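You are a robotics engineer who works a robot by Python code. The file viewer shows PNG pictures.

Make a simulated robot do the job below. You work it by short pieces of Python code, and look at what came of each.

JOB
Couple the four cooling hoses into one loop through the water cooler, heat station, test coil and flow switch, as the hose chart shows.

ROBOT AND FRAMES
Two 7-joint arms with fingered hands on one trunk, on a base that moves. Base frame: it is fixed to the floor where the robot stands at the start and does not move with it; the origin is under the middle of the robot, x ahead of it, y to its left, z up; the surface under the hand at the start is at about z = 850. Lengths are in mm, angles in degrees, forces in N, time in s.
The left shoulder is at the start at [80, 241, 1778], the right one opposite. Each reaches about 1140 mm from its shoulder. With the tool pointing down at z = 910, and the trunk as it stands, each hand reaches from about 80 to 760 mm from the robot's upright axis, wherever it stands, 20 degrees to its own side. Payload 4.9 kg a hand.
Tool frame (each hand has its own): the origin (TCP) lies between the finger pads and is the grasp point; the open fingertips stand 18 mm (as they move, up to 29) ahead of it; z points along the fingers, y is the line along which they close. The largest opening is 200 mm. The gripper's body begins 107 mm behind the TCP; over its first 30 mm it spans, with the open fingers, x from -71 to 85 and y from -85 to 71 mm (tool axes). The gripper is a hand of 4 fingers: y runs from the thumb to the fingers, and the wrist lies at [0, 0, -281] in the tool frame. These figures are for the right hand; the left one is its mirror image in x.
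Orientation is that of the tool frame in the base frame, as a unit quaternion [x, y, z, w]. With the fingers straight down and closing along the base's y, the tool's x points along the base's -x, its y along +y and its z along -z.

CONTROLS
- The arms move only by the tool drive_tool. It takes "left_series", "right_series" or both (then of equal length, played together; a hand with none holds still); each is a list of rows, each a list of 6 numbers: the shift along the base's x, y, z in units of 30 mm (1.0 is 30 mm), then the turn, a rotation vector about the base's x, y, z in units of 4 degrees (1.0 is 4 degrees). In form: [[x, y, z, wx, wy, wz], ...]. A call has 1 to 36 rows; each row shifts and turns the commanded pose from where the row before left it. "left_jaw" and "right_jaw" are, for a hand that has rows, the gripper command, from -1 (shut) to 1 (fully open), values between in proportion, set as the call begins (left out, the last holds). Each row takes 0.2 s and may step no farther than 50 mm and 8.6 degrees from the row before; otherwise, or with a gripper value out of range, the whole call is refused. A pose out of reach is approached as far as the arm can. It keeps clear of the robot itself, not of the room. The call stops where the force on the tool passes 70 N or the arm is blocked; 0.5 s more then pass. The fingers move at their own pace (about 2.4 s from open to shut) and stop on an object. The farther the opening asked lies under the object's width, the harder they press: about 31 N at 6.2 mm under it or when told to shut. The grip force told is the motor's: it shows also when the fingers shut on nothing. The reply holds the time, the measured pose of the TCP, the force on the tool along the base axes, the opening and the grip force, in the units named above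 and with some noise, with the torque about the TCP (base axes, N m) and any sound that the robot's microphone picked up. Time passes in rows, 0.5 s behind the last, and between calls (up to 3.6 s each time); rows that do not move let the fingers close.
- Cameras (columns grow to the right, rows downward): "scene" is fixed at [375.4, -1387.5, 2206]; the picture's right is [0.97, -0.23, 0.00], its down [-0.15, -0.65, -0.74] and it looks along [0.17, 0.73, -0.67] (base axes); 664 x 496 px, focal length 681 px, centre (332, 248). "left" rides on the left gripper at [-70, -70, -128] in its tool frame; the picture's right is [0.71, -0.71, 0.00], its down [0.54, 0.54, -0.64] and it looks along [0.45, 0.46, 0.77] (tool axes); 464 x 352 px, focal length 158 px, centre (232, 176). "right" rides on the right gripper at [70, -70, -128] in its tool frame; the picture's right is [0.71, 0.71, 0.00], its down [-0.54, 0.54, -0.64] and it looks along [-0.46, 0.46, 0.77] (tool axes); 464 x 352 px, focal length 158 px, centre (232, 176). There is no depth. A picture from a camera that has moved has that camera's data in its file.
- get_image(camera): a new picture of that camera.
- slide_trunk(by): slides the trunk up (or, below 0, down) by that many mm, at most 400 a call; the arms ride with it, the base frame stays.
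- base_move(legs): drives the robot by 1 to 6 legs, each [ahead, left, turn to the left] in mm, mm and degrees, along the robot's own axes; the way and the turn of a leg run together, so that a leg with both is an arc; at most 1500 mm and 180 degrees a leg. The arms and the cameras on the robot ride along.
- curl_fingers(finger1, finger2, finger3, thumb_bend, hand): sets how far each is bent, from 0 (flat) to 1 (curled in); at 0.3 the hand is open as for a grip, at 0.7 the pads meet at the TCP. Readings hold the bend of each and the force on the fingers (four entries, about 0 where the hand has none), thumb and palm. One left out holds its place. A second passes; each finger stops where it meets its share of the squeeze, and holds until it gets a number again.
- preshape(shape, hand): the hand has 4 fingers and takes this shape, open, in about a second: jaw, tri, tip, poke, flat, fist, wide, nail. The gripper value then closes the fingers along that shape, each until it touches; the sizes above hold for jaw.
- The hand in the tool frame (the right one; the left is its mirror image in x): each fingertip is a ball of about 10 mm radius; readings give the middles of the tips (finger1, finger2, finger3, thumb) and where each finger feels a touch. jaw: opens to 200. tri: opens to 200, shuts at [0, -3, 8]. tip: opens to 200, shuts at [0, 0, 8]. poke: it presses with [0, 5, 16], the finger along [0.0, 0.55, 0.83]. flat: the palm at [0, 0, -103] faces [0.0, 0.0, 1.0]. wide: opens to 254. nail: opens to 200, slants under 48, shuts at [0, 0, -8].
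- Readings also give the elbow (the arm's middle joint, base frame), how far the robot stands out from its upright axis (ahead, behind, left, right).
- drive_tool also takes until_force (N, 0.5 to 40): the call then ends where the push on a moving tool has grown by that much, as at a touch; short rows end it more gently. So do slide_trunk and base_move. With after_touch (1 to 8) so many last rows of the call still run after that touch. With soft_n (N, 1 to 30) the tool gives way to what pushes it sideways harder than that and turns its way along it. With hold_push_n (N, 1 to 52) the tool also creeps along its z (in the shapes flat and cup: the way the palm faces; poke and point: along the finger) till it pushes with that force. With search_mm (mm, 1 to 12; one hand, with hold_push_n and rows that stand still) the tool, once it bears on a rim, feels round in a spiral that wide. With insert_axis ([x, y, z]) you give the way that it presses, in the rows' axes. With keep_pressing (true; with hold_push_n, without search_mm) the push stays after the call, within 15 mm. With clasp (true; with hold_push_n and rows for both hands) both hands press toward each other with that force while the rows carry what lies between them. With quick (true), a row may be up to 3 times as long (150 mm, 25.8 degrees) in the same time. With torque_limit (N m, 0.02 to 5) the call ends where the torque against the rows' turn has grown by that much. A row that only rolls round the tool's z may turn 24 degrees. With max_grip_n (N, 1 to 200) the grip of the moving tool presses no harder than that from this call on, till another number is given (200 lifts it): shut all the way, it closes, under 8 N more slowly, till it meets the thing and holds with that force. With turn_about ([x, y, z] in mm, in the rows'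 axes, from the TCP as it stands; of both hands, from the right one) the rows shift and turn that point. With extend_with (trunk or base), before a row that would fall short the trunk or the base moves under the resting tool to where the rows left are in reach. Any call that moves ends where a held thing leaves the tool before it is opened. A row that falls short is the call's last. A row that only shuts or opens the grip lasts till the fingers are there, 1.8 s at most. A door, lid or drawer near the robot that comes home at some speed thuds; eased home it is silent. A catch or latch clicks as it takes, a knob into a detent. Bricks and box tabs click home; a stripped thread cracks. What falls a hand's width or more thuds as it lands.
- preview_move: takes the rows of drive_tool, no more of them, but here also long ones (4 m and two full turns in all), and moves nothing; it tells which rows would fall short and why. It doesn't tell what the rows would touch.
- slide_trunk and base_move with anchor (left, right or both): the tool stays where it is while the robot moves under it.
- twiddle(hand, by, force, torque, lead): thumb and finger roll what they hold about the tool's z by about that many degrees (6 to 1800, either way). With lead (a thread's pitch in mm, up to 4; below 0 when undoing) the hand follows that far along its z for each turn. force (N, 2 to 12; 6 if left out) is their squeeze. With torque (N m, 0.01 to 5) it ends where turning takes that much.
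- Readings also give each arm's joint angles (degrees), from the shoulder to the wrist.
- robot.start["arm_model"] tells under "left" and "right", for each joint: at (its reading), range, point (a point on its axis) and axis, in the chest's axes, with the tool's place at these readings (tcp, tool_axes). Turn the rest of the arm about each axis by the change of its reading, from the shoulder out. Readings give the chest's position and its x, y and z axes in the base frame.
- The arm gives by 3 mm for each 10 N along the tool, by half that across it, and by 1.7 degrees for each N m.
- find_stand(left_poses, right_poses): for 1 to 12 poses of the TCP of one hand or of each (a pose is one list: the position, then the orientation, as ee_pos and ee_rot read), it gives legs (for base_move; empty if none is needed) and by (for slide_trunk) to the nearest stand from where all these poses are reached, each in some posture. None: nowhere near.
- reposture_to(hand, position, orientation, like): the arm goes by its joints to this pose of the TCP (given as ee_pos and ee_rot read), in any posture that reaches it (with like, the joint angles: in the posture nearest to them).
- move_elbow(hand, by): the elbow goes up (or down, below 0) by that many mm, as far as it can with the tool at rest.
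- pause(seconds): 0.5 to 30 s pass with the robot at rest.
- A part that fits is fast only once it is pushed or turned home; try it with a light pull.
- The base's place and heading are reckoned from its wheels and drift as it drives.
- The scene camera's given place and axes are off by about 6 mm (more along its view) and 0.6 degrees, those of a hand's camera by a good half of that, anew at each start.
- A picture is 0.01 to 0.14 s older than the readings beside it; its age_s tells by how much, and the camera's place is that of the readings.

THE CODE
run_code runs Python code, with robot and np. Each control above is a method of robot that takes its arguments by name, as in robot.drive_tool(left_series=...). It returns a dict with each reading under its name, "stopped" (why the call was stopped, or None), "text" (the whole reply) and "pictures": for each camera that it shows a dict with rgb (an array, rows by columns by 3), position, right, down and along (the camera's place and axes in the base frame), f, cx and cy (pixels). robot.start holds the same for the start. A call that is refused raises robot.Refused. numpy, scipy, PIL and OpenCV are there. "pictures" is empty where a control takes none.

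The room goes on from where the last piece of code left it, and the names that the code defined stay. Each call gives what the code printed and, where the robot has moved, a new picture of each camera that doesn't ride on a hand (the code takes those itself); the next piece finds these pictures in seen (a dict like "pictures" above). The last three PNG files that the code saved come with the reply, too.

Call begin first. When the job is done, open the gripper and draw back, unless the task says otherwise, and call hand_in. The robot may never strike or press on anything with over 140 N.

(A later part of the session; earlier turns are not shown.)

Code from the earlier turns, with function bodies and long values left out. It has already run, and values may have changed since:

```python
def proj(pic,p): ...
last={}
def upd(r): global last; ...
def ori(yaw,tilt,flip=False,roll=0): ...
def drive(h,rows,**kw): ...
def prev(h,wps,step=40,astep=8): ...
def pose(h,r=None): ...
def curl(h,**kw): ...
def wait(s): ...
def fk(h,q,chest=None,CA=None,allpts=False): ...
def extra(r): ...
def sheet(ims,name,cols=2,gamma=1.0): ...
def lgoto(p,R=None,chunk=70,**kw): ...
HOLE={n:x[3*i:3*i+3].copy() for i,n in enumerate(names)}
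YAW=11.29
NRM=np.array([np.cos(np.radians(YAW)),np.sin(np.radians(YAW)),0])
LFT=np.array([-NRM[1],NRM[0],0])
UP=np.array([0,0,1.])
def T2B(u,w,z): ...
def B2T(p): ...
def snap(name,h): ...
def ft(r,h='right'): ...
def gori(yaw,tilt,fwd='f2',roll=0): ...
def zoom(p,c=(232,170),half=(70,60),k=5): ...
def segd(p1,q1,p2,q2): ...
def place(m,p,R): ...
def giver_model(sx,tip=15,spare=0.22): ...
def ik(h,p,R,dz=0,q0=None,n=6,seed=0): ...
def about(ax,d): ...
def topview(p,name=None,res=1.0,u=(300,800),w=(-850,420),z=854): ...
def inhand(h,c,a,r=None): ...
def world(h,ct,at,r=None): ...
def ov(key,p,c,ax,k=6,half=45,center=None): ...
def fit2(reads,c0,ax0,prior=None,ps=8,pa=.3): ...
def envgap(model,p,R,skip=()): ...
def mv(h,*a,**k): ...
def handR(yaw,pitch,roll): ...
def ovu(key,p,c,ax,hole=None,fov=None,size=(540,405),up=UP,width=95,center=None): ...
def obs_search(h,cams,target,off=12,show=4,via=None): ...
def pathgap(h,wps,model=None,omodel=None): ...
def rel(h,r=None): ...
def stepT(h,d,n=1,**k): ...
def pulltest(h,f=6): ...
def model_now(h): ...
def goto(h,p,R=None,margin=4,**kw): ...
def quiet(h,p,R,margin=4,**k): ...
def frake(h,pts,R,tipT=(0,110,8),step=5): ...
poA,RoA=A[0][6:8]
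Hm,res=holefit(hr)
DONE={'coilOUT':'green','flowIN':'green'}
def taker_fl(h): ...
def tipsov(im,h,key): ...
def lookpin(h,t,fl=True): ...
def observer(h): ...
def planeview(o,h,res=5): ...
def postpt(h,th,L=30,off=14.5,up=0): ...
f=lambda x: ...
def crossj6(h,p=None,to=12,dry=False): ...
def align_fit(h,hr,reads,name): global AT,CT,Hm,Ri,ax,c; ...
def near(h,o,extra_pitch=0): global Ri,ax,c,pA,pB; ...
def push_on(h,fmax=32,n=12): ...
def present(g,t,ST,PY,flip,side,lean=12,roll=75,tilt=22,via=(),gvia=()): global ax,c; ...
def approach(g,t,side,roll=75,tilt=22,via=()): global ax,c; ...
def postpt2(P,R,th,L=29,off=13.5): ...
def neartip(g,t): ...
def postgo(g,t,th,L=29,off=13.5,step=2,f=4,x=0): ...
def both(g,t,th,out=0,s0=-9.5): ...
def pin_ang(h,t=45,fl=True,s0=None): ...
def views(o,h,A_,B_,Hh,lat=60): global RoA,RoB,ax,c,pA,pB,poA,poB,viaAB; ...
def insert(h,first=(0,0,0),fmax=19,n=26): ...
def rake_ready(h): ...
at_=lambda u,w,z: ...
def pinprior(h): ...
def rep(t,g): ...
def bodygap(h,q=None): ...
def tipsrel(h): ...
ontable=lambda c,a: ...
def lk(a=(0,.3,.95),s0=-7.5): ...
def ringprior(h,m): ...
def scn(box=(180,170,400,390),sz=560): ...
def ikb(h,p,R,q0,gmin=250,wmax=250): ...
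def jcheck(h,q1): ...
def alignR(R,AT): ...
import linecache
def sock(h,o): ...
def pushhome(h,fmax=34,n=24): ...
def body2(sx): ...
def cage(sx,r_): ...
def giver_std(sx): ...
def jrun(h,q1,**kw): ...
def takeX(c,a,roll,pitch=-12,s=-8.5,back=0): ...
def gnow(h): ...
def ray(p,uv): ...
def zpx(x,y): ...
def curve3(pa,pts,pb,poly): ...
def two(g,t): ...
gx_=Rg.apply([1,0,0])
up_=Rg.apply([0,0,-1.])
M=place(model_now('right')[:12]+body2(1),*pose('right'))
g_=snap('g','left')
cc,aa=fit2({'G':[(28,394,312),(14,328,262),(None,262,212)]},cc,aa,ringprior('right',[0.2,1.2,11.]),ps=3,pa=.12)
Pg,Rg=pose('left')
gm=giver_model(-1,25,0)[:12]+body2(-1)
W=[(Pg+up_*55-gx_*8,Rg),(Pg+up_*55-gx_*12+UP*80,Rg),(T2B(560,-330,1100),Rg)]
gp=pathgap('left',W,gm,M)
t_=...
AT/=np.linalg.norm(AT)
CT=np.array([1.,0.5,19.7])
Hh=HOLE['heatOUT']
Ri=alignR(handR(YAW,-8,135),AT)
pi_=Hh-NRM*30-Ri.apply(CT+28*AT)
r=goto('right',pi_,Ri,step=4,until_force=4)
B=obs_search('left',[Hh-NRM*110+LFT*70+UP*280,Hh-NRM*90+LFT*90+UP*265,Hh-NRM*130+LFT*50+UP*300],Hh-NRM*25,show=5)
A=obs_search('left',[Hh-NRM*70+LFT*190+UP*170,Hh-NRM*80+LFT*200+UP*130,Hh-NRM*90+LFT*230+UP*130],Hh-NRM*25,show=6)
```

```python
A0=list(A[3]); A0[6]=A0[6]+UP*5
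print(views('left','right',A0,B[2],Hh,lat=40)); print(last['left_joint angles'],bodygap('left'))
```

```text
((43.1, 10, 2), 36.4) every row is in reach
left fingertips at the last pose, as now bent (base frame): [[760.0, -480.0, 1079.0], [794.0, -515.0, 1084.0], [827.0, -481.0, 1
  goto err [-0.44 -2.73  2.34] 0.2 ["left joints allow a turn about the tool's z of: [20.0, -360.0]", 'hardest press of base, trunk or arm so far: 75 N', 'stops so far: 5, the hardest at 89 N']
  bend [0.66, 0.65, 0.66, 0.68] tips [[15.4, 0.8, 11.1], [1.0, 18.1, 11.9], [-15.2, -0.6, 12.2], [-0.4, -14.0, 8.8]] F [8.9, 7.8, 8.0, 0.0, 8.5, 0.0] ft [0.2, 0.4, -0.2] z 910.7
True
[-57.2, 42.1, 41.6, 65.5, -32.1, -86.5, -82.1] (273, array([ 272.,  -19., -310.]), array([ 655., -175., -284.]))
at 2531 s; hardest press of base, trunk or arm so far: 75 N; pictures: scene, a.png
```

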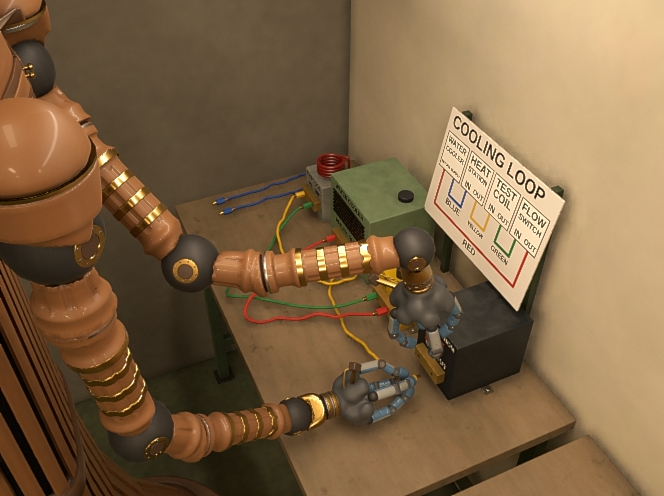

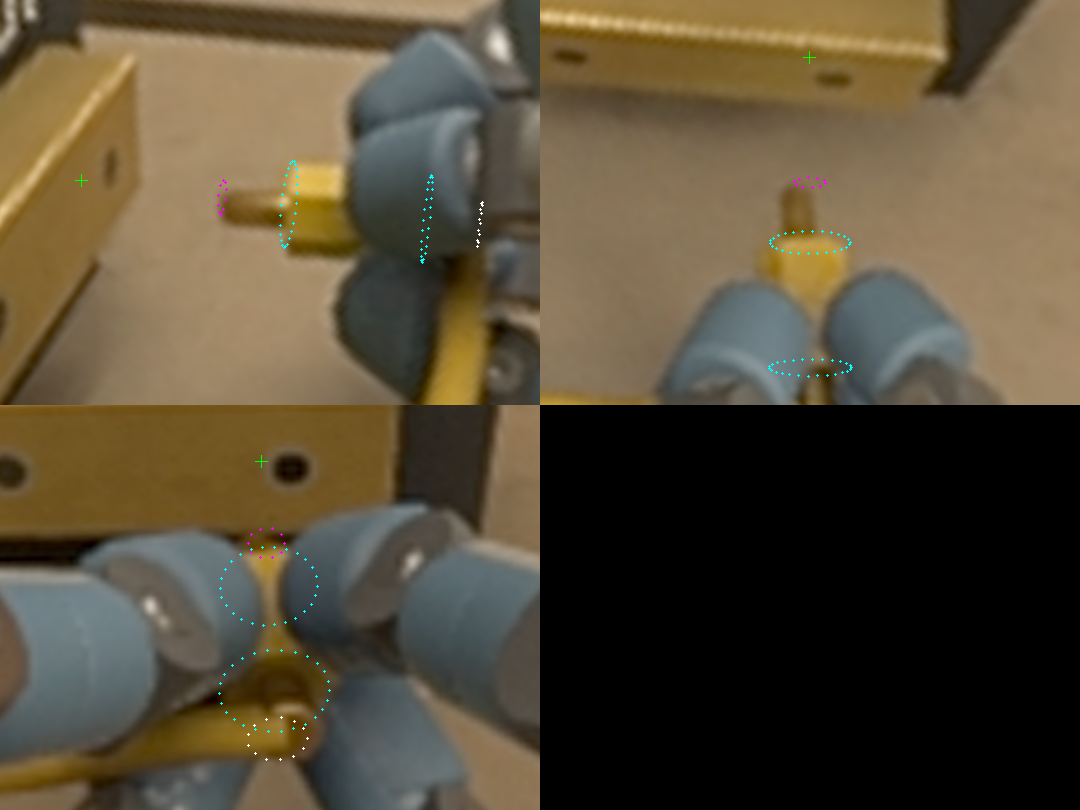

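```python
align_fit('right',{'A':(111,165),'B':(293,78),'L':(291,63)},{'A':[(28,223,206),(14,288,207),(None,340,212)],'B':[(28,257,188),(14,263,245),(None,279,385)],'L':[(-14,282,285),(-24.5,293,326),(None,266,145)]},'heatOUT')
tipsrel('right'); print(B2T(Hm))
import shutil; shutil.copy('a.png','b.png')
```

```text
Traceback (most recent call last):
  File "code332", line 1, in <module>
    align_fit('right',{'A':(111,165),'B':(293,78),'L':(291,63)},{'A':[(28,223,206),(14,288,207),(None,340,212)],'B':[(28,257,188),(14,263,245),(None,279,385)],'L':[(-14,282,285),(-24.5,293,326),(None,266,145)]},'heatOUT')
    ~~~~~~~~~^^^^^^^^^^^^^^^^^^^^^^^^^^^^^^^^^^^^^^^^^^^^^^^^^^^^^^^^^^^^^^^^^^^^^^^^^^^^^^^^^^^^^^^^^^^^^^^^^^^^^^^^^^^^^^^^^^^^^^^^^^^^^^^^^^^^^^^^^^^^^^^^^^^^^^^^^^^^^^^^^^^^^^^^^^^^^^^^^^^^^^^^^^^^^^^^^^^^^^^^^^^^^^^^
  File "code187", line 3, in align_fit
    Hm,res=holefit(hr); print('hole',B2T(Hm)-B2T(HOLE[name]),res)
           ~~~~~~~^^^^
  File "code85", line 6, in holefit
    return tri(obs)
  File "code2", line 18, in tri
    o,d=ray(pic,u,v);M=np.eye(3)-np.outer(d,d);A+=M;b+=M@o
        ~~~^^^^^^^^^
TypeError: ray() takes 2 positional arguments but 3 were given
at 2531 s; hardest press of base, trunk or arm so far: 75 N; pictures: none, as the robot has not moved
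```

```python
import re
defs={}
for i in range(0,240):
    for l in linecache.getlines('code%d'%i):
        m=re.match(r'def (\w+)\(',l)
        if m: defs[m.group(1)]=i
mine=['two','cage','lk','rep','scn','sock','gnow','jrun','ikb','jcheck','alignR','takeX','zpx','curve3','body2','giver_std','bodygap','pinprior','ringprior','tipsrel','pushhome','ray']
print([(n,defs[n]) for n in mine if n in defs])
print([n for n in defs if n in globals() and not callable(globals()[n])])
L=linecache.getlines('code%d'%defs['ray']); k=[j for j,l in enumerate(L) if l.startswith('def ray(')][0]; t=L[k]
for l in L[k+1:]:
    if not l.startswith((' ','\t')): break
    t+=l
print(t); ray2=ray; exec(t)
def curve3(pa,pts,pb,poly):
    poly=np.array(poly,float); out=[]
    for uv in pts:
        o,d=ray2(pa,uv); best=None
        for t in np.arange(100,400,1.):
            q=proj(pb,o+d*t); e=min(segd(np.r_[q,0],np.r_[q,0.01],np.r_[a,0],np.r_[b,0]) for a,b in zip(poly[:-1],poly[1:]))
            if best is None or e<best[0]: best=(e,o+d*t)
        out.append(best)
    return out
align_fit('right',{'A':(111,165),'B':(293,78),'L':(291,63)},{'A':[(28,223,206),(14,288,207),(None,340,212)],'B':[(28,257,188),(14,263,245),(None,279,385)],'L':[(-14,282,285),(-24.5,293,326),(None,266,145)]},'heatOUT')
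tipsrel('right'); print(B2T(Hm))
```

```text
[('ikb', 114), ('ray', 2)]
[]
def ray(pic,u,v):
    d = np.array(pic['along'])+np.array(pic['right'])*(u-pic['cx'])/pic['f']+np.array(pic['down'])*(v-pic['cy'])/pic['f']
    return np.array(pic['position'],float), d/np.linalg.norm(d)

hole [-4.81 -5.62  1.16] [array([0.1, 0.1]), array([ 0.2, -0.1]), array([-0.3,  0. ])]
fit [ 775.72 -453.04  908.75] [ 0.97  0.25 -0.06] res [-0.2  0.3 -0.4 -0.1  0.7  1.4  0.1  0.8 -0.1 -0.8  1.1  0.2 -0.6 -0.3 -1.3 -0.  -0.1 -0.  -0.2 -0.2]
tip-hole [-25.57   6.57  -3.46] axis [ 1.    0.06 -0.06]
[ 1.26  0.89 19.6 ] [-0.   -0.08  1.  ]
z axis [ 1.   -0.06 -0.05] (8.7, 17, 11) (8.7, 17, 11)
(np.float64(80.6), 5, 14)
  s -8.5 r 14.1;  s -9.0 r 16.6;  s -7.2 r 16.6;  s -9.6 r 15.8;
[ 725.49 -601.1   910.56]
at 2531 s; hardest press of base, trunk or arm so far: 75 N; pictures: a.png
```

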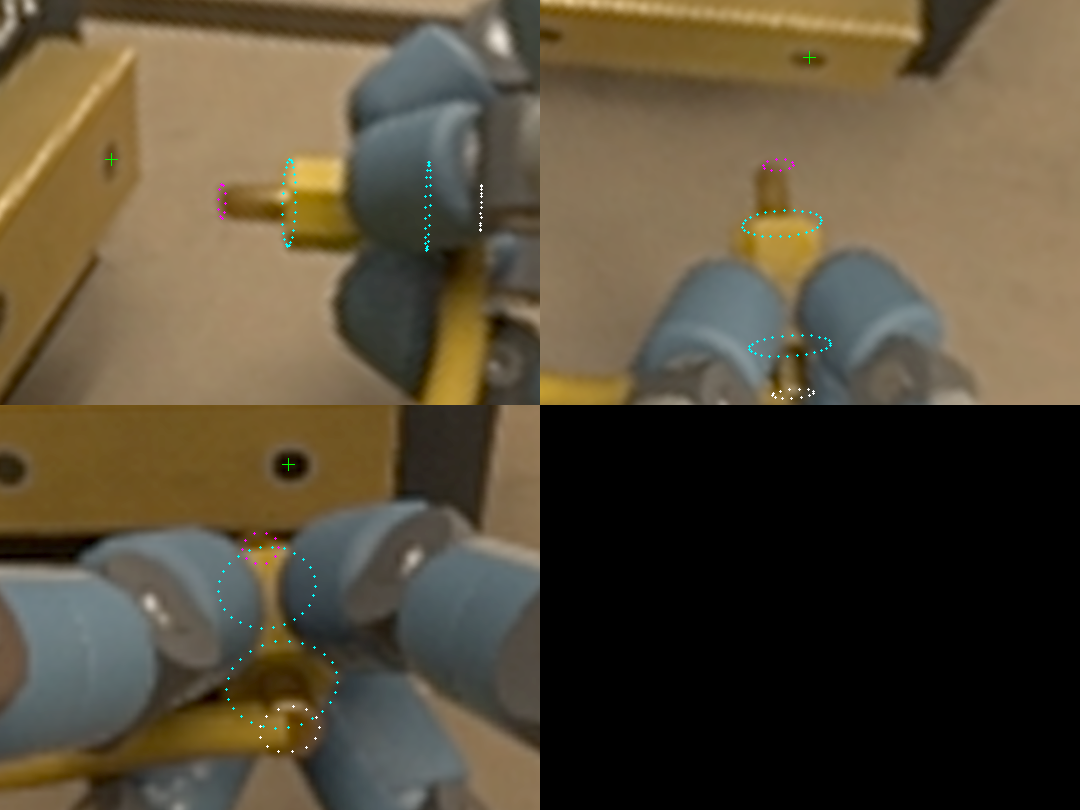

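```python
near('right','left',0.7); print(last['right_joint angles'],bodygap('right')[0],bodygap('left')[0])
```

```text
bend [0.66, 0.65, 0.66, 0.68] tips [[15.4, 0.8, 11.1], [1.0, 18.1, 11.9], [-15.2, -0.6, 12.2], [-0.4, -14.0, 8.8]] F [8.8, 7.7, 7.9, 0.0, 8.5, 0.1] ft [-0.3, -0.6, -0.9] z 910.3
[-3.06  1.48 -0.07] [ 1.    0.   -0.01]
[-39.9, 4.2, 26.1, 49.0, 27.3, 37.6, 111.8] 255 236
at 2543 s; hardest press of base, trunk or arm so far: 75 N; pictures: scene, a.png
```

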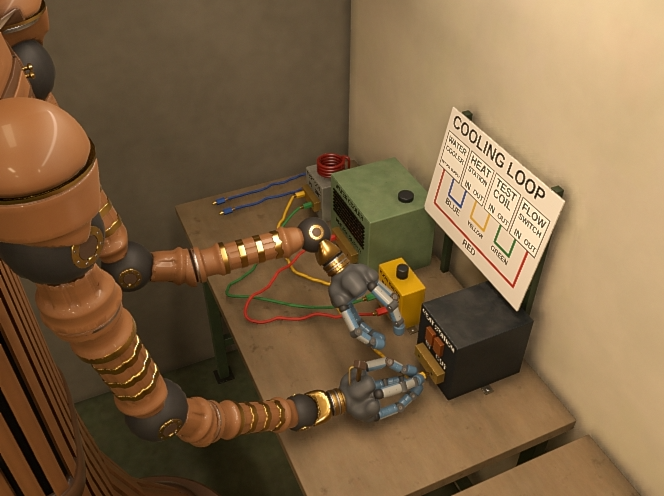

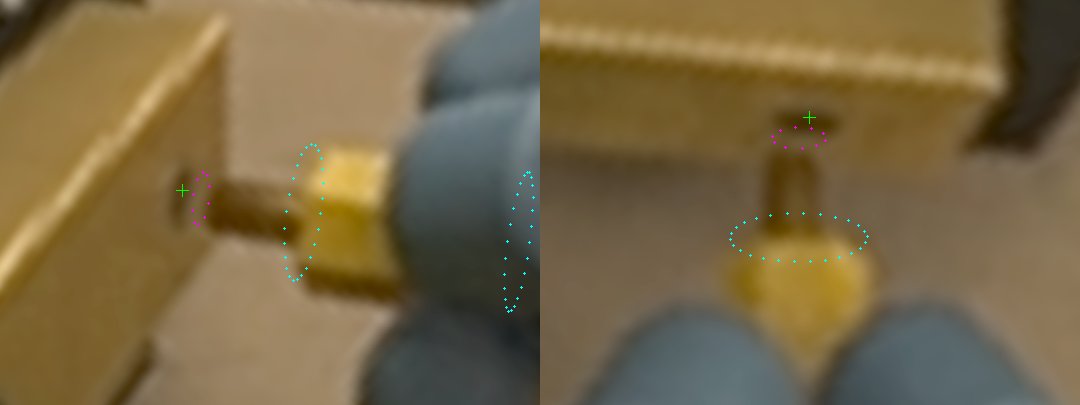

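```python
def log(h): print(rel(h),'F',B2T(last[h+'_ft_force']),last[h+'_finger forces'],[x for x in extra(last) if 'joints allow' not in x and 'stops so' not in x and 'hardest press' not in x])
stepT('right',(1.0,-2.1,-0.7),2); log('right')
sn=insert('right',(0,0,0),fmax=19.5,n=30); print(sn); ft(last,'right')
sheet([ovu('A',snap('A','left'),Hm-NRM*14,NRM,Hm,width=90,center=Hm-NRM*20),ovu('L',snap('b','right'),Hm-NRM*14,NRM,Hm,center=Hm-NRM*20)],'a.png',2)
```

```text
[-2.08 -0.25 -1.17] F [-1.06  0.31 -0.3 ] [8.9, 7.7, 7.8, 0.0, 8.5, 0.0] []
[-1.08  0.68  0.63] F [0.47 0.31 0.3 ] [8.9, 7.7, 7.9, 0.1, 8.5, 0.0] []
[-0.16  0.7  -1.37] F [-0.63  0.43  0.4 ] [8.8, 7.7, 7.9, 0.1, 8.5, 0.0] []
[ 1.43 -0.03  0.23] F [-0.73  1.47 -0.5 ] [8.9, 7.7, 7.9, 0.1, 8.5, 0.0] []
[ 3.21 -0.79 -0.87] F [ 0.2  -0.04 -0.2 ] [8.8, 7.7, 7.9, 0.0, 8.6, 0.0] []
[ 3.64 -1.24 -0.8 ] F [-0.22 -0.57 -1.  ] [8.8, 7.8, 8.1, 0.0, 8.2, 0.0] []
[ 5.48 -0.77 -0.58] F [-2.35  0.47 -1.3 ] [8.8, 8.1, 8.3, 0.0, 8.1, 0.0] []
[ 5.98 -0.78 -1.22] F [-2.94  0.08 -0.6 ] [9.3, 8.1, 8.2, 0.0, 8.6, 0.0] []
[ 6.92 -1.68 -1.52] F [-5.59 -0.41 -1.1 ] [9.1, 8.1, 8.4, 0.1, 8.8, 0.0] []
[ 7.47 -1.48 -1.82] F [-6.39 -0.36 -0.6 ] [9.6, 8.2, 8.3, 0.1, 8.9, 0.0] []
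[ 8.24 -0.72 -2.02] F [-5.02  0.39  0.3 ] [9.6, 8.1, 8.4, 0.0, 9.3, 0.0] []
[ 8.76 -0.53 -1.85] F [-7.49  0.78  0.3 ] [9.7, 8.2, 8.7, 0.0, 9.5, 0.0] []
[11.41 -0.58 -1.79] F [-10.36   0.74   0.6 ] [10.2, 8.4, 8.9, 0.1, 10.2, 0.0] []
[11.81 -0.74 -1.67] F [-11.28   1.23   0.1 ] [10.2, 8.4, 8.9, 0.0, 10.1, 0.0] []
[11.98 -0.37 -2.47] F [-14.41   0.33   1.2 ] [11.0, 8.4, 9.0, 0.1, 10.5, 0.0] []
[12.14 -0.61 -1.27] F [-14.81  -0.1   -0.1 ] [11.0, 8.6, 9.7, 0.1, 10.5, 0.1] []
[12.49  0.1  -1.85] F [-16.65   0.37   1.7 ] [11.5, 8.8, 10.0, 0.1, 10.3, 0.0] []
[15.99 -1.12 -0.48] F [-13.08   0.88   0.6 ] [10.9, 8.3, 10.1, 0.0, 10.7, 0.0] ['heard: snap']
True
  bend [0.66, 0.65, 0.66, 0.68] tips [[16.1, 1.1, 10.5], [1.0, 18.1, 11.9], [-14.4, 0.1, 13.3], [-0.4, -14.0, 8.8]] F [10.9, 8.3, 10.1, 0.0, 10.7, 0.0] ft [-13.0, -1.7, 0.6] z 911.5
at 2555 s; hardest press of base, trunk or arm so far: 75 N; pictures: scene, a.png
```

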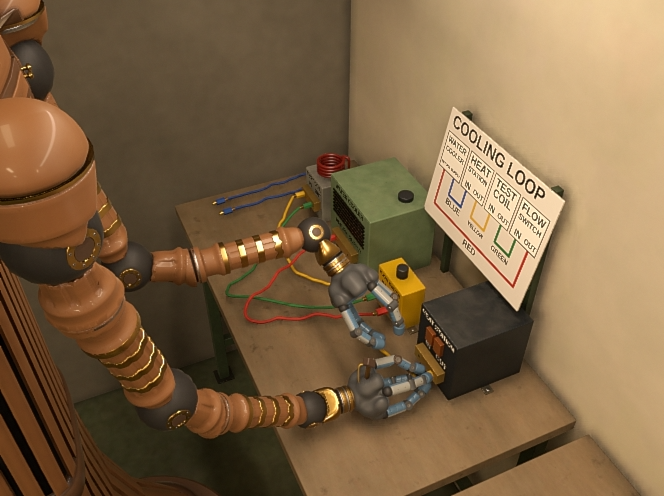

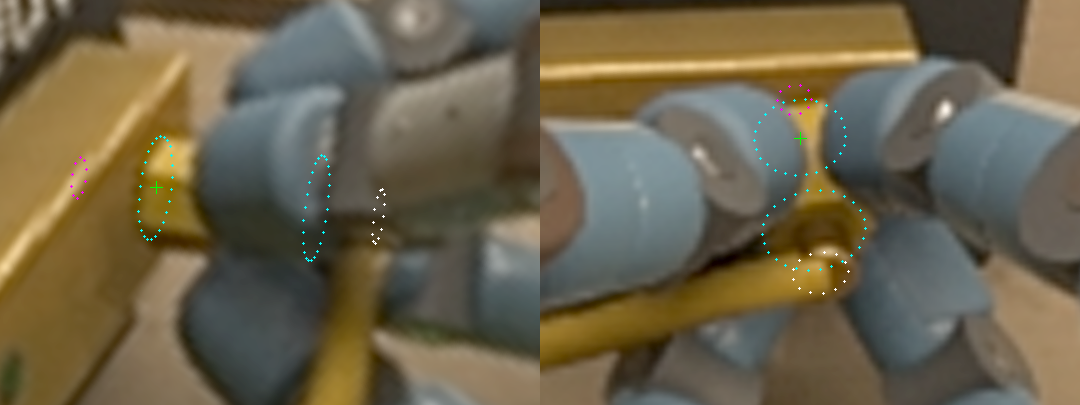

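```python
print('pull',pulltest('right'))
def letgo2(h,side):
    if B2T(last[h+'_ft_force'])[0]>3: stepT(h,(1.5,0,0),2); log(h)
    curl(h,finger1=.635,finger2=.63,finger3=.635,thumb_bend=.635); log(h)
    r=stepT(h,(-14,0,1),5,until_force=4); log(h)
    curl(h,finger1=.6,finger2=.6,finger3=.6,thumb_bend=.6)
    r=stepT(h,(-50,side*12,6),12,until_force=3); log(h); print(r['stopped']); wait(.5)
im1=ovu('A',snap('A','left'),Hm-NRM*14,NRM,Hm,width=90,center=Hm-NRM*20)
letgo2('right',-1)
im2=ovu('A',snap('A','left'),Hm-NRM*14,NRM,Hm,width=220,center=Hm-NRM*60)
sheet([im1,im2,zoom(snap('b','right'),(232,150),(135,101),2)],'a.png',2)
```

```text
[15.82 -0.98 -0.18] F [-8.06  1.51  0.1 ] [10.3, 7.9, 9.8, 0.1, 10.0, 0.0] []
[15.59 -1.19 -0.05] F [-3.84  0.67 -1.2 ] [9.4, 8.0, 9.6, 0.0, 9.0, 0.0] []
[15.4  -1.15 -1.05] F [-2.16 -0.59 -1.1 ] [9.2, 7.9, 9.1, 0.1, 8.6, 0.0] []
[15.4  -1.15 -0.95] F [-2.22 -0.88 -2.5 ] [9.0, 7.8, 9.2, 0.0, 8.6, 0.1] []
[15.14 -0.9  -0.75] F [ 1.59  1.31 -1.1 ] [8.5, 7.4, 8.7, 0.0, 8.3, 0.0] []
[14.93 -0.96 -0.55] F [ 2.98 -0.39 -1.9 ] [8.1, 7.3, 8.3, 0.0, 7.8, 0.0] []
[14.98 -0.66 -0.05] F [ 5.43  0.14 -0.9 ] [8.1, 7.1, 8.0, 0.0, 7.9, 0.0] []
[14.72 -0.36 -0.07] F [ 9.02  0.24 -1.5 ] [7.4, 6.8, 7.8, 0.1, 7.7, 0.0] []
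pull True
[14.91 -0.46  0.01] F [ 5.63  0.61 -3.  ] [7.5, 7.2, 8.0, 0.1, 7.5, 0.0] []
[11.74 -0.53  0.95] F [ 0.1  -0.02  0.1 ] [0.0, 0.0, 0.0, 0.1, 0.1, 0.0] []
[0.68 0.25 0.95] F [ 1.2  -0.14  0.3 ] [0.1, 0.1, 0.1, 0.1, 0.0, 0.1] []
[-51.18 -12.25   6.2 ] F [-0.37  0.18  0.2 ] [0.0, 0.0, 0.1, 0.0, 0.0, 0.0] []
None
at 2567 s; hardest press of base, trunk or arm so far: 75 N; pictures: scene, a.png
```

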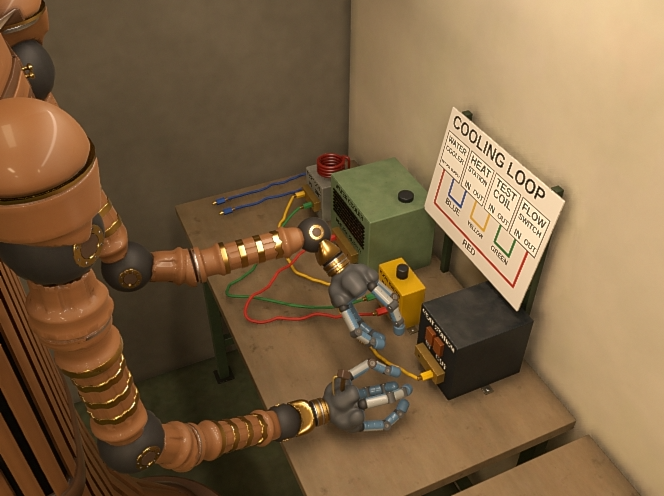

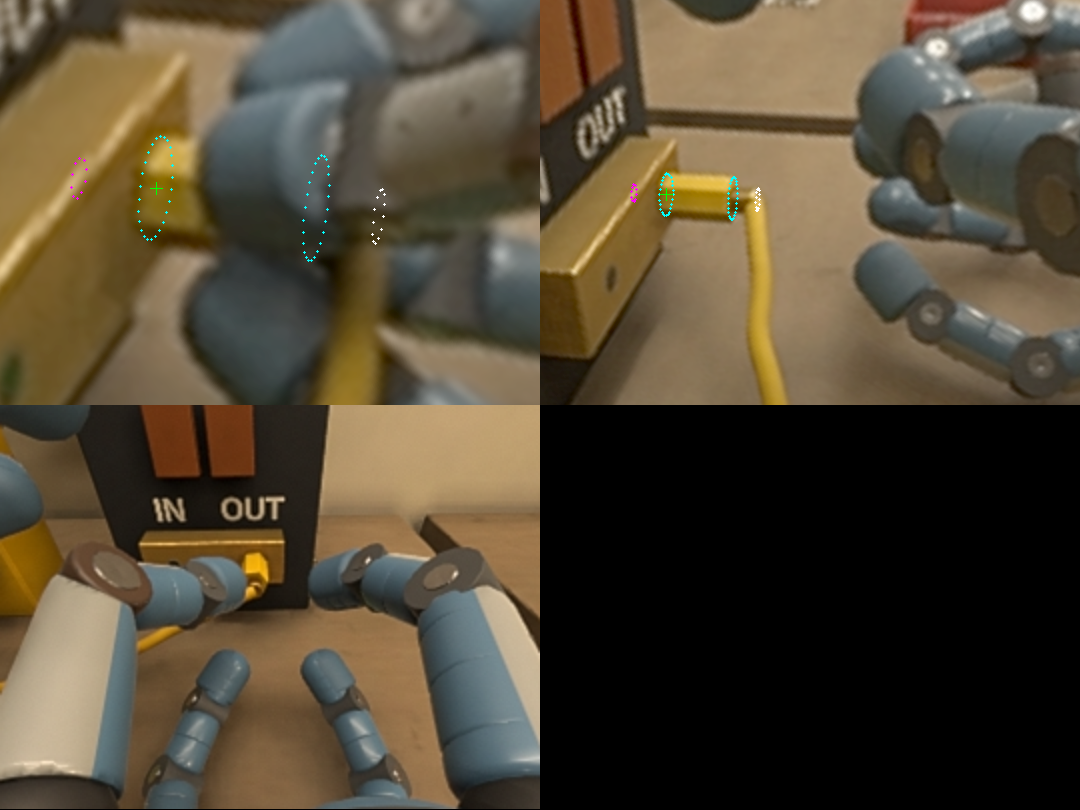

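```python
DONE['heatOUT']='yellow'
r=stepT('right',(-20,-20,70),8,until_force=3); print(r['stopped'],r['right_joint angles'],bodygap('right')[0])
r=mv('left',poA+UP*40+LFT*60-NRM*30,RoA,step=15)
r=mv('left',T2B(560,-250,1080),about(LFT,-15)*ori(YAW,0,True)); print(r['left_joint angles'],bodygap('left'),B2T(r['left_elbow']))
Hs=Hm.copy(); print('heatOUT now',B2T(Hm))
r=upd(robot.base_move(legs=[[-30,300,0]])); print(r['stopped'],B2T(r['chest position']),r['robot x, y, heading'],B2T(r['left_elbow']))
topview(snap('s','scene'),'a.png',1.1,u=(300,1000),w=(-700,420))
```

```text
None [-40.0, -13.9, 16.8, 79.7, 57.7, 30.7, 87.5] 288
[-49.4, 3.2, 46.4, 113.3, -3.2, -100.6, -87.5] (254, array([ 132.,  217., -444.]), array([ 522.,  202., -302.])) [  93.98 -229.03 1214.4 ]
heatOUT now [ 725.49 -601.1   910.56]
None [ -68.22 -147.09 1656.8 ] [-42.7, -157.4, 10.1] [  74.13   67.39 1213.5 ]
at 2580 s; hardest press of base, trunk or arm so far: 75 N; pictures: scene, a.png
```

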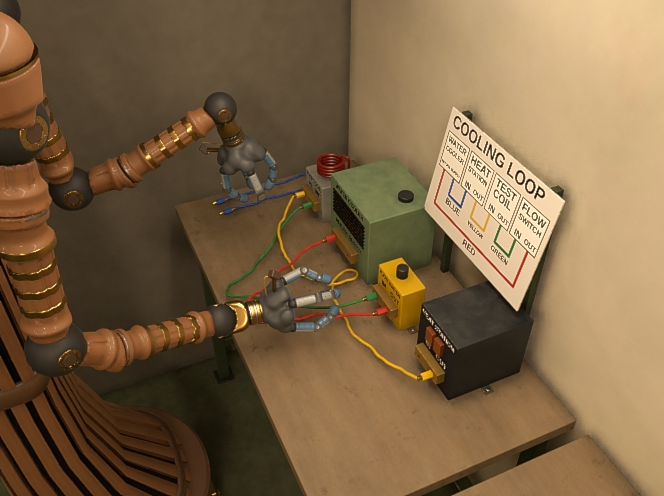

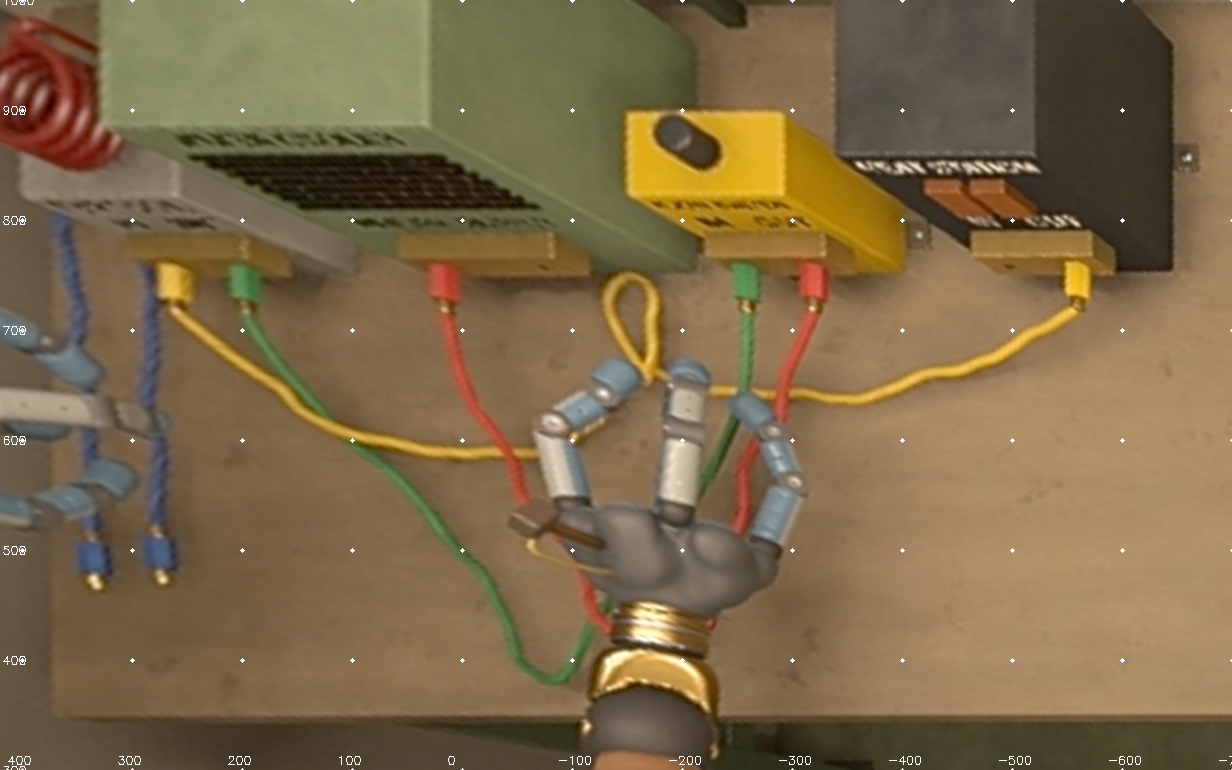

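```python
r=goto('right',T2B(520,-430,1000),handR(YAW-5,-12,110)); print(r['right_joint angles'],bodygap('right')[0])
rake_ready('left')
Rf=gori(YAW+90,-12); at_=lambda u,w,z:T2B(u,w,z)-Rf.apply((0,110,8))
for p_ in (at_(530,290,960),at_(530,305,858),at_(530,150,858)):
    o=ik('left',p_,Rf,q0=last['left_joint angles'])[0]; print(o[:4],envgap(model_now('left'),p_,Rf),bodygap('left',o[2])[0],B2T(fk('left',o[2],allpts=True)[5]))
print(np.degrees((Rf*pose('left')[1].inv()).as_rotvec()))
```

```text
[-22.5, -24.2, 13.0, 94.5, 66.4, 14.0, 52.7] 298
  bend [0.66, 0.3, 0.66, 0.66] tips [[-19.6, 0.5, 8.8], [0.3, 110.4, 7.9], [20.6, -0.2, 7.7], [-0.5, -20.2, 8.5]] F [0.1, 0.1, 0.0, 0.1, 0.0, 0.0] ft [0.1, -0.6, -0.1] z 1079.7
(177.0, 0.0, array([-107.,  -66.,   40.,  105.,   13.,  -37., -172.]), array([ 160.,  455., 1447.])) (98.9, 8, 11) 542 [ 351.54  194.28 1186.91]
(158.4, 0.0, array([-107.,  -66.,   34.,   93.,    7.,  -18., -172.]), array([ 156.,  455., 1444.])) (-3.1, 8, 11) 582 [ 339.15  267.95 1122.15]
(174.9, 0.0, array([-107.,  -57.,   38.,  101.,    7.,  -32., -172.]), array([ 148.,  421., 1389.])) (-3.1, 8, 11) 487 [ 323.72  141.5  1133.77]
[  25.86  -13.59 -175.53]
at 2586 s; hardest press of base, trunk or arm so far: 75 N; pictures: scene
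```

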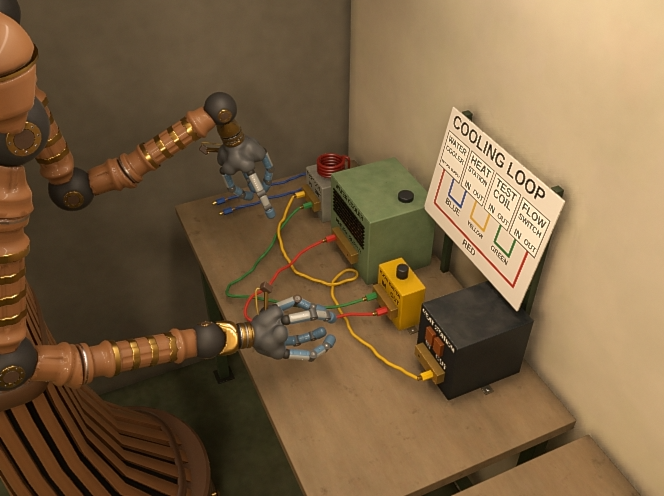

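```python
curl('left',finger2=0.66,thumb_bend=0.3); ft(wait(1.5),'left')
TT=(0,-110,8); Rf=gori(YAW+90,-12,'th'); at_=lambda u,w,z:T2B(u,w,z)-Rf.apply(TT)
for p_ in (at_(530,290,950),at_(530,305,861),at_(530,150,861)):
    o=ik('left',p_,Rf,q0=last['left_joint angles'])[0]; print(o[:4],envgap(model_now('left'),p_,Rf),bodygap('left',o[2])[0],B2T(fk('left',o[2],allpts=True)[5]))
r=lgoto(at_(540,280,950),Rf,step=20); wait(.5); print(r['left_joint angles'],B2T(r['left_elbow']),bodygap('left')[0])
a=snap('t','left'); topview(a,'a.png',2.4,u=(380,760),w=(20,420),z=856)
```

```text
bend [0.66, 0.66, 0.66, 0.31] tips [[-19.6, 0.5, 8.8], [-0.2, 19.0, 7.9], [20.6, -0.2, 7.7], [-0.8, -115.3, 7.1]] F [0.0, 0.1, 0.1, 0.0, 0.0, 0.0] ft [1.1, 0.7, -0.6] z 1079.7
(0.2, 12.0, array([   8.,   11.,   12.,   88.,    9., -103., -106.]), array([ 137.,  111., 1226.])) (88.8, 11, 11) 329 [ 527.    244.16 1248.37]
(0.1, 23.0, array([   1.,   13.,   23.,   75.,    6.,  -92., -113.]), array([ 149.,  104., 1229.])) (-0.2, 11, 11) 333 [ 530.96  254.11 1167.8 ]
(0.0, 26.0, array([ -8.,   9.,  13.,  80.,  10., -89., -94.]), array([ 119.,   80., 1221.])) (-0.2, 11, 11) 296 [ 532.44  104.17 1171.73]
[-26.9, 17.0, 55.1, 88.5, -3.1, -103.7, -115.8] [ 165.64   49.73 1232.8 ] 301
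at 2593 s; hardest press of base, trunk or arm so far: 75 N; pictures: scene, a.png
```

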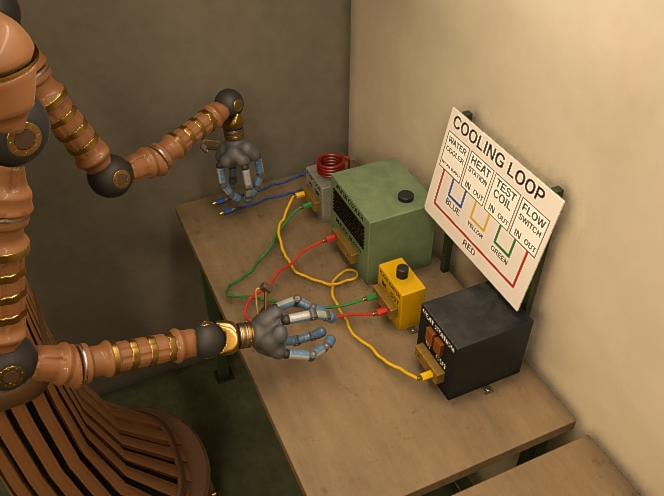

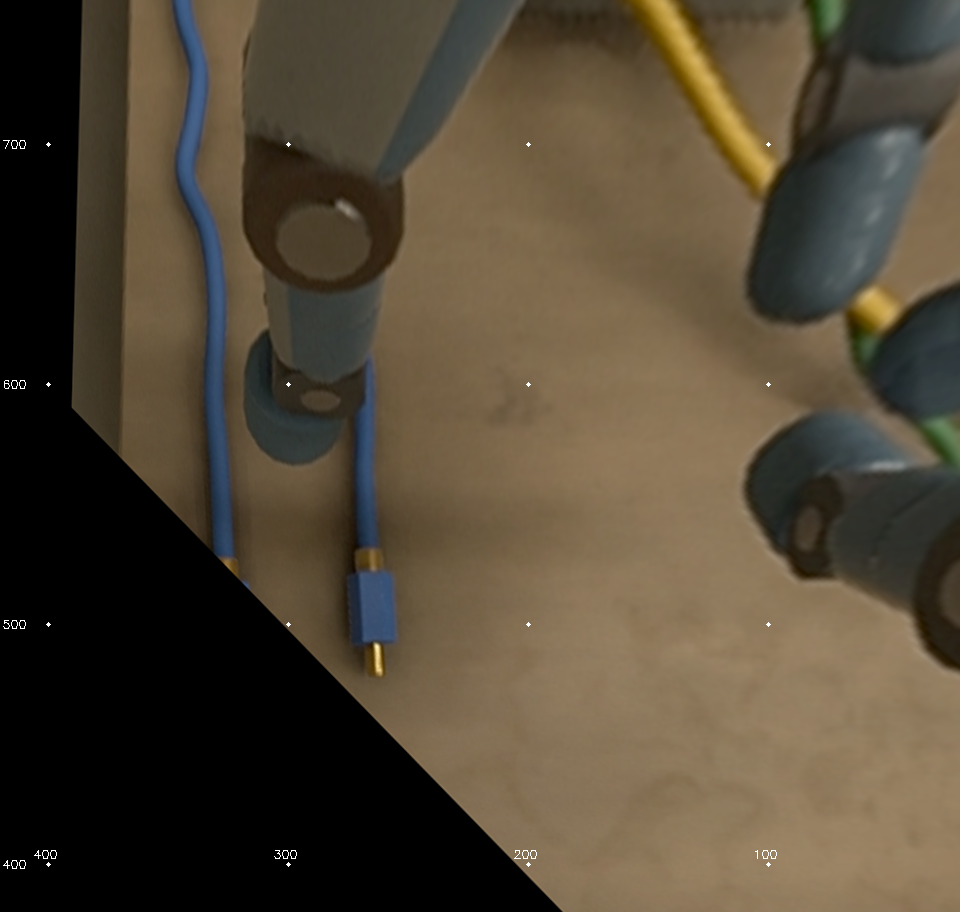

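```python
TT=tuple(last['left_fingertips'][3]); at_=lambda u,w,z:T2B(u,w,z)-Rf.apply(TT)
z=frake('left',[(510,294),(510,255),(513,225)],Rf,tipT=TT); print(z,last['left_finger forces'],last['left_ft_force'])
a=snap('t','left'); topview(a,'a.png',2.4,u=(380,760),w=(20,420),z=856)
```

```text
stopped in row 13 (left hand): the force on the tool changed by as much as was asked; the  [510.58 182.37 887.6 ] [0.4, 0.2, -0.3]
z 857.8829340835024 [0.0, 0.0, 0.1, 0.2, 0.4, 0.1]
857.8829340835024 [0.0, 0.0, 0.0, 0.0, 0.5, 0.0] [-0.6, 1.5, 0.8]
at 2603 s; hardest press of base, trunk or arm so far: 75 N; pictures: scene, a.png
```

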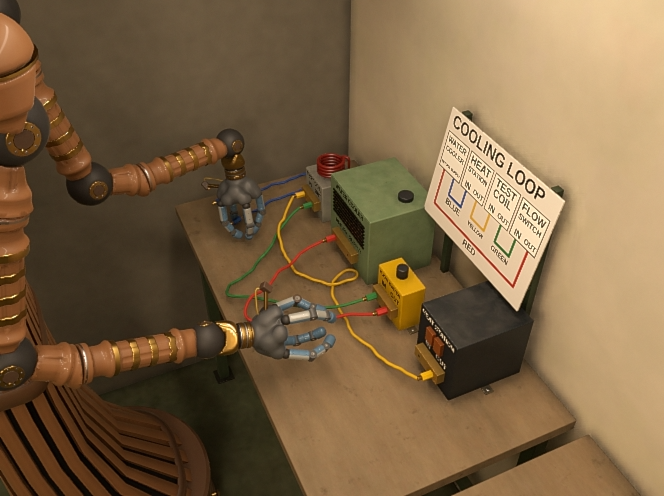

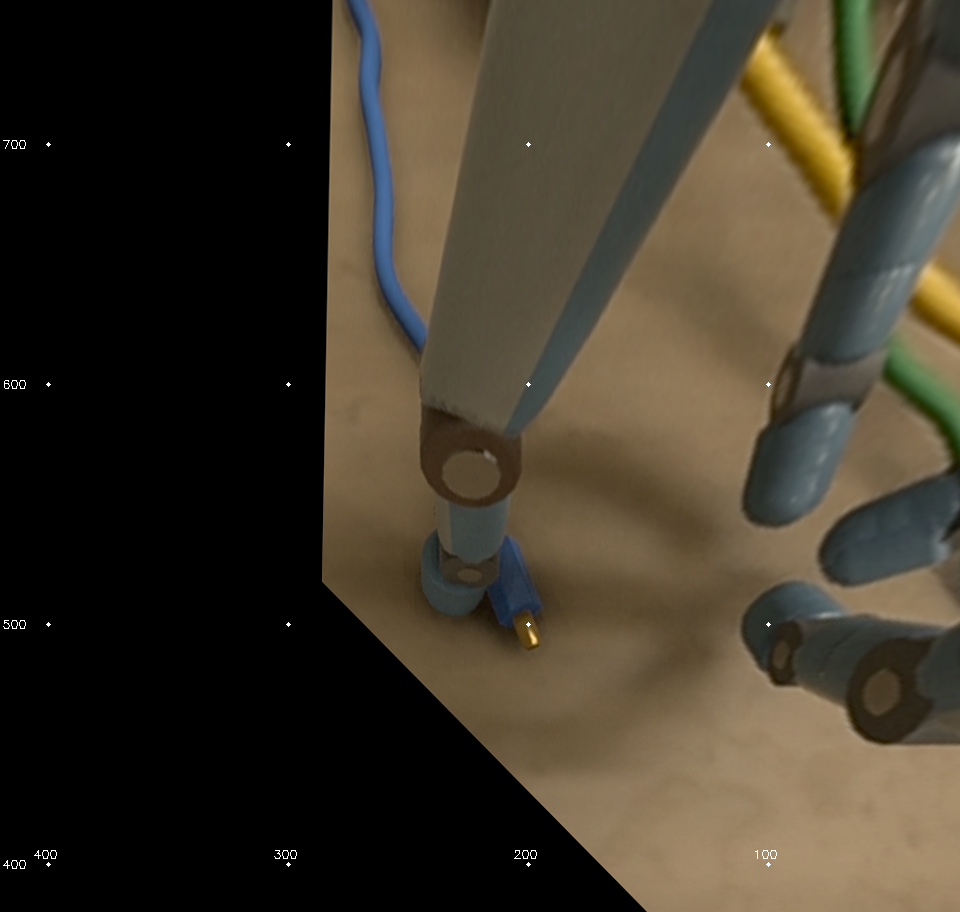

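```python
r=quiet('left',at_(524,198,z),Rf,step=4,until_force=6); r=quiet('left',at_(540,172,z),Rf,step=4,until_force=6)
a=snap('t','left'); im1=topview(a,None,1.8,u=(420,760),w=(40,340),z=856)
r=quiet('left',at_(538,185,z+3),Rf,step=4); r=quiet('left',at_(535,215,z+5),Rf,step=6); r=lgoto(at_(560,270,950),Rf,step=15); wait(.5)
a=snap('t','left'); im2=topview(a,None,1.8,u=(420,760),w=(40,340),z=856)
sheet([im1,im2],'a.png',2)
```

```text
at 2613 s; hardest press of base, trunk or arm so far: 75 N; pictures: scene, a.png
```

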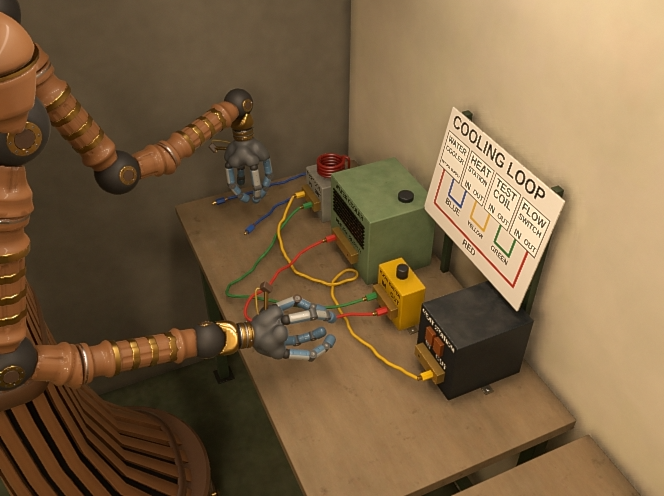

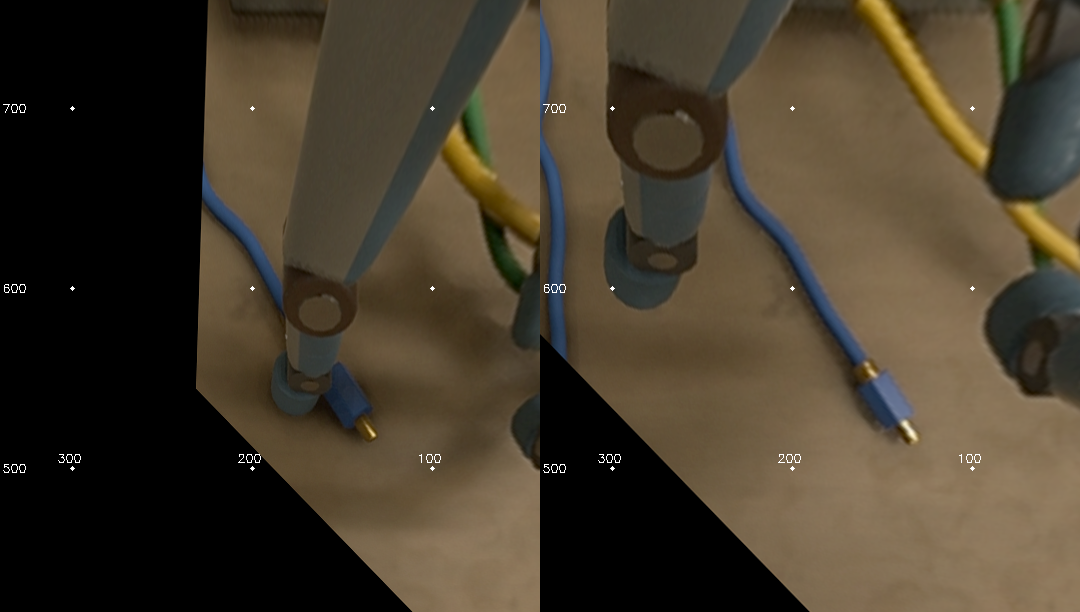

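```python
z=frake('left',[(505,158),(520,135),(535,118),(556,104)],Rf,tipT=TT,step=4); print(z,last['left_finger forces'])
a=snap('t','left'); im1=topview(a,None,2.4,u=(460,700),w=(20,260),z=856)
r=quiet('left',at_(545,112,z+6),Rf,step=4); r=lgoto(at_(560,250,950),Rf,step=15); wait(.5)
a=snap('t','left'); im2=topview(a,None,2.4,u=(460,700),w=(20,260),z=856)
sheet([im1,im2],'a.png',2)
```

```text
stopped in row 13 (left hand): the force on the tool changed by as much as was asked; the  [505.26  45.87 888.3 ] [-0.6, -0.5, 0.1]
z 858.5829340835023 [0.0, 0.1, 0.1, 0.1, 0.1, 0.0]
858.5829340835023 [0.1, 0.1, 0.1, 0.1, 0.3, 0.0]
at 2631 s; hardest press of base, trunk or arm so far: 75 N; pictures: scene, a.png
```

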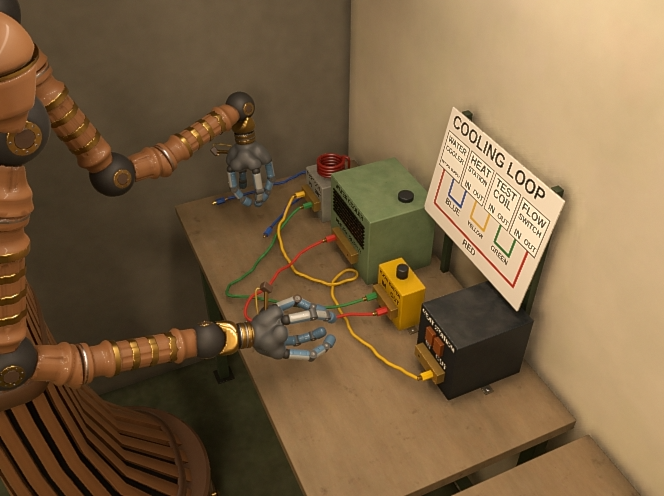

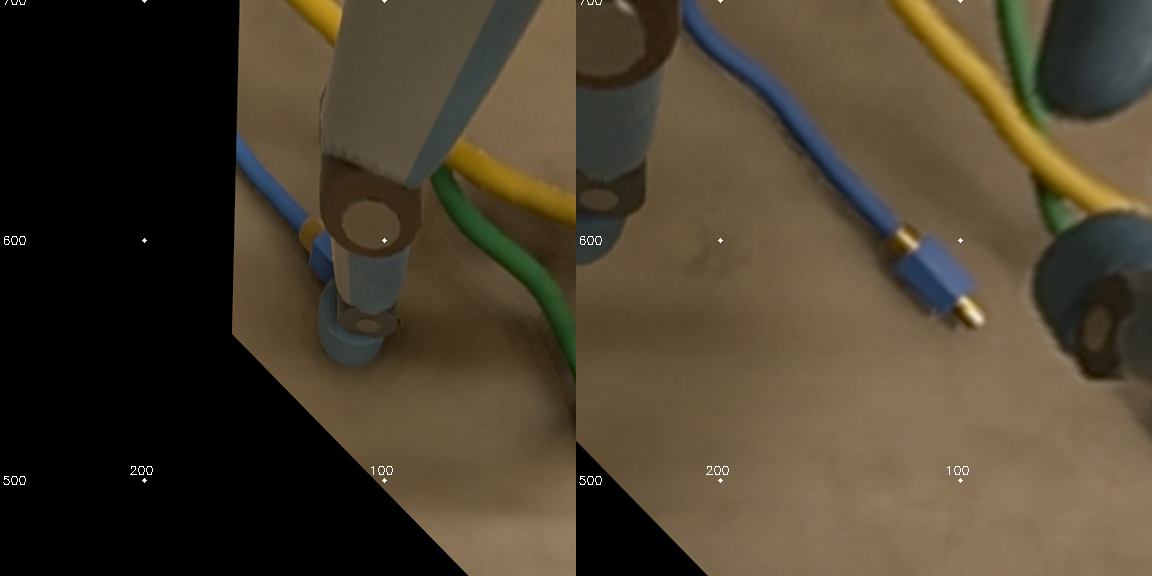

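```python
Rf=gori(YAW+90,-18,'th'); at_=lambda u,w,z:T2B(u,w,z)-Rf.apply(TT)
z=frake('left',[(591,84),(566,112),(540,146),(522,178)],Rf,tipT=TT,step=4); print(z,last['left_finger forces'])
if z:
    r=quiet('left',at_(526,168,z+6),Rf,step=4); r=quiet('left',at_(530,160,z+40),Rf,step=8)
Rf=gori(YAW+90,-12,'th'); r=lgoto(at_(560,270,950),Rf,step=15); wait(.5)
a=snap('t','left'); topview(a,'a.png',3,u=(440,720),w=(60,360),z=857.4)
```

```text
stopped in row 12 (left hand): the force on the tool changed by as much as was asked; the  [592.49 -21.82 901.3 ] [0.2, 0.0, 0.5]
z 860.117839282873 [0.1, 0.1, 0.0, 0.0, 0.5, 0.0]
860.117839282873 [0.0, 0.0, 0.0, 0.0, 0.4, 0.1]
  goto err [-0.28  2.58 -1.52] 0.3 ["left joints allow a turn about the tool's z of: [60.0, -330.0]", 'hardest press of base, trunk or arm so far: 75 N', 'stops so far: 5, the hardest at 89 N']
at 2651 s; hardest press of base, trunk or arm so far: 75 N; pictures: scene, a.png
```

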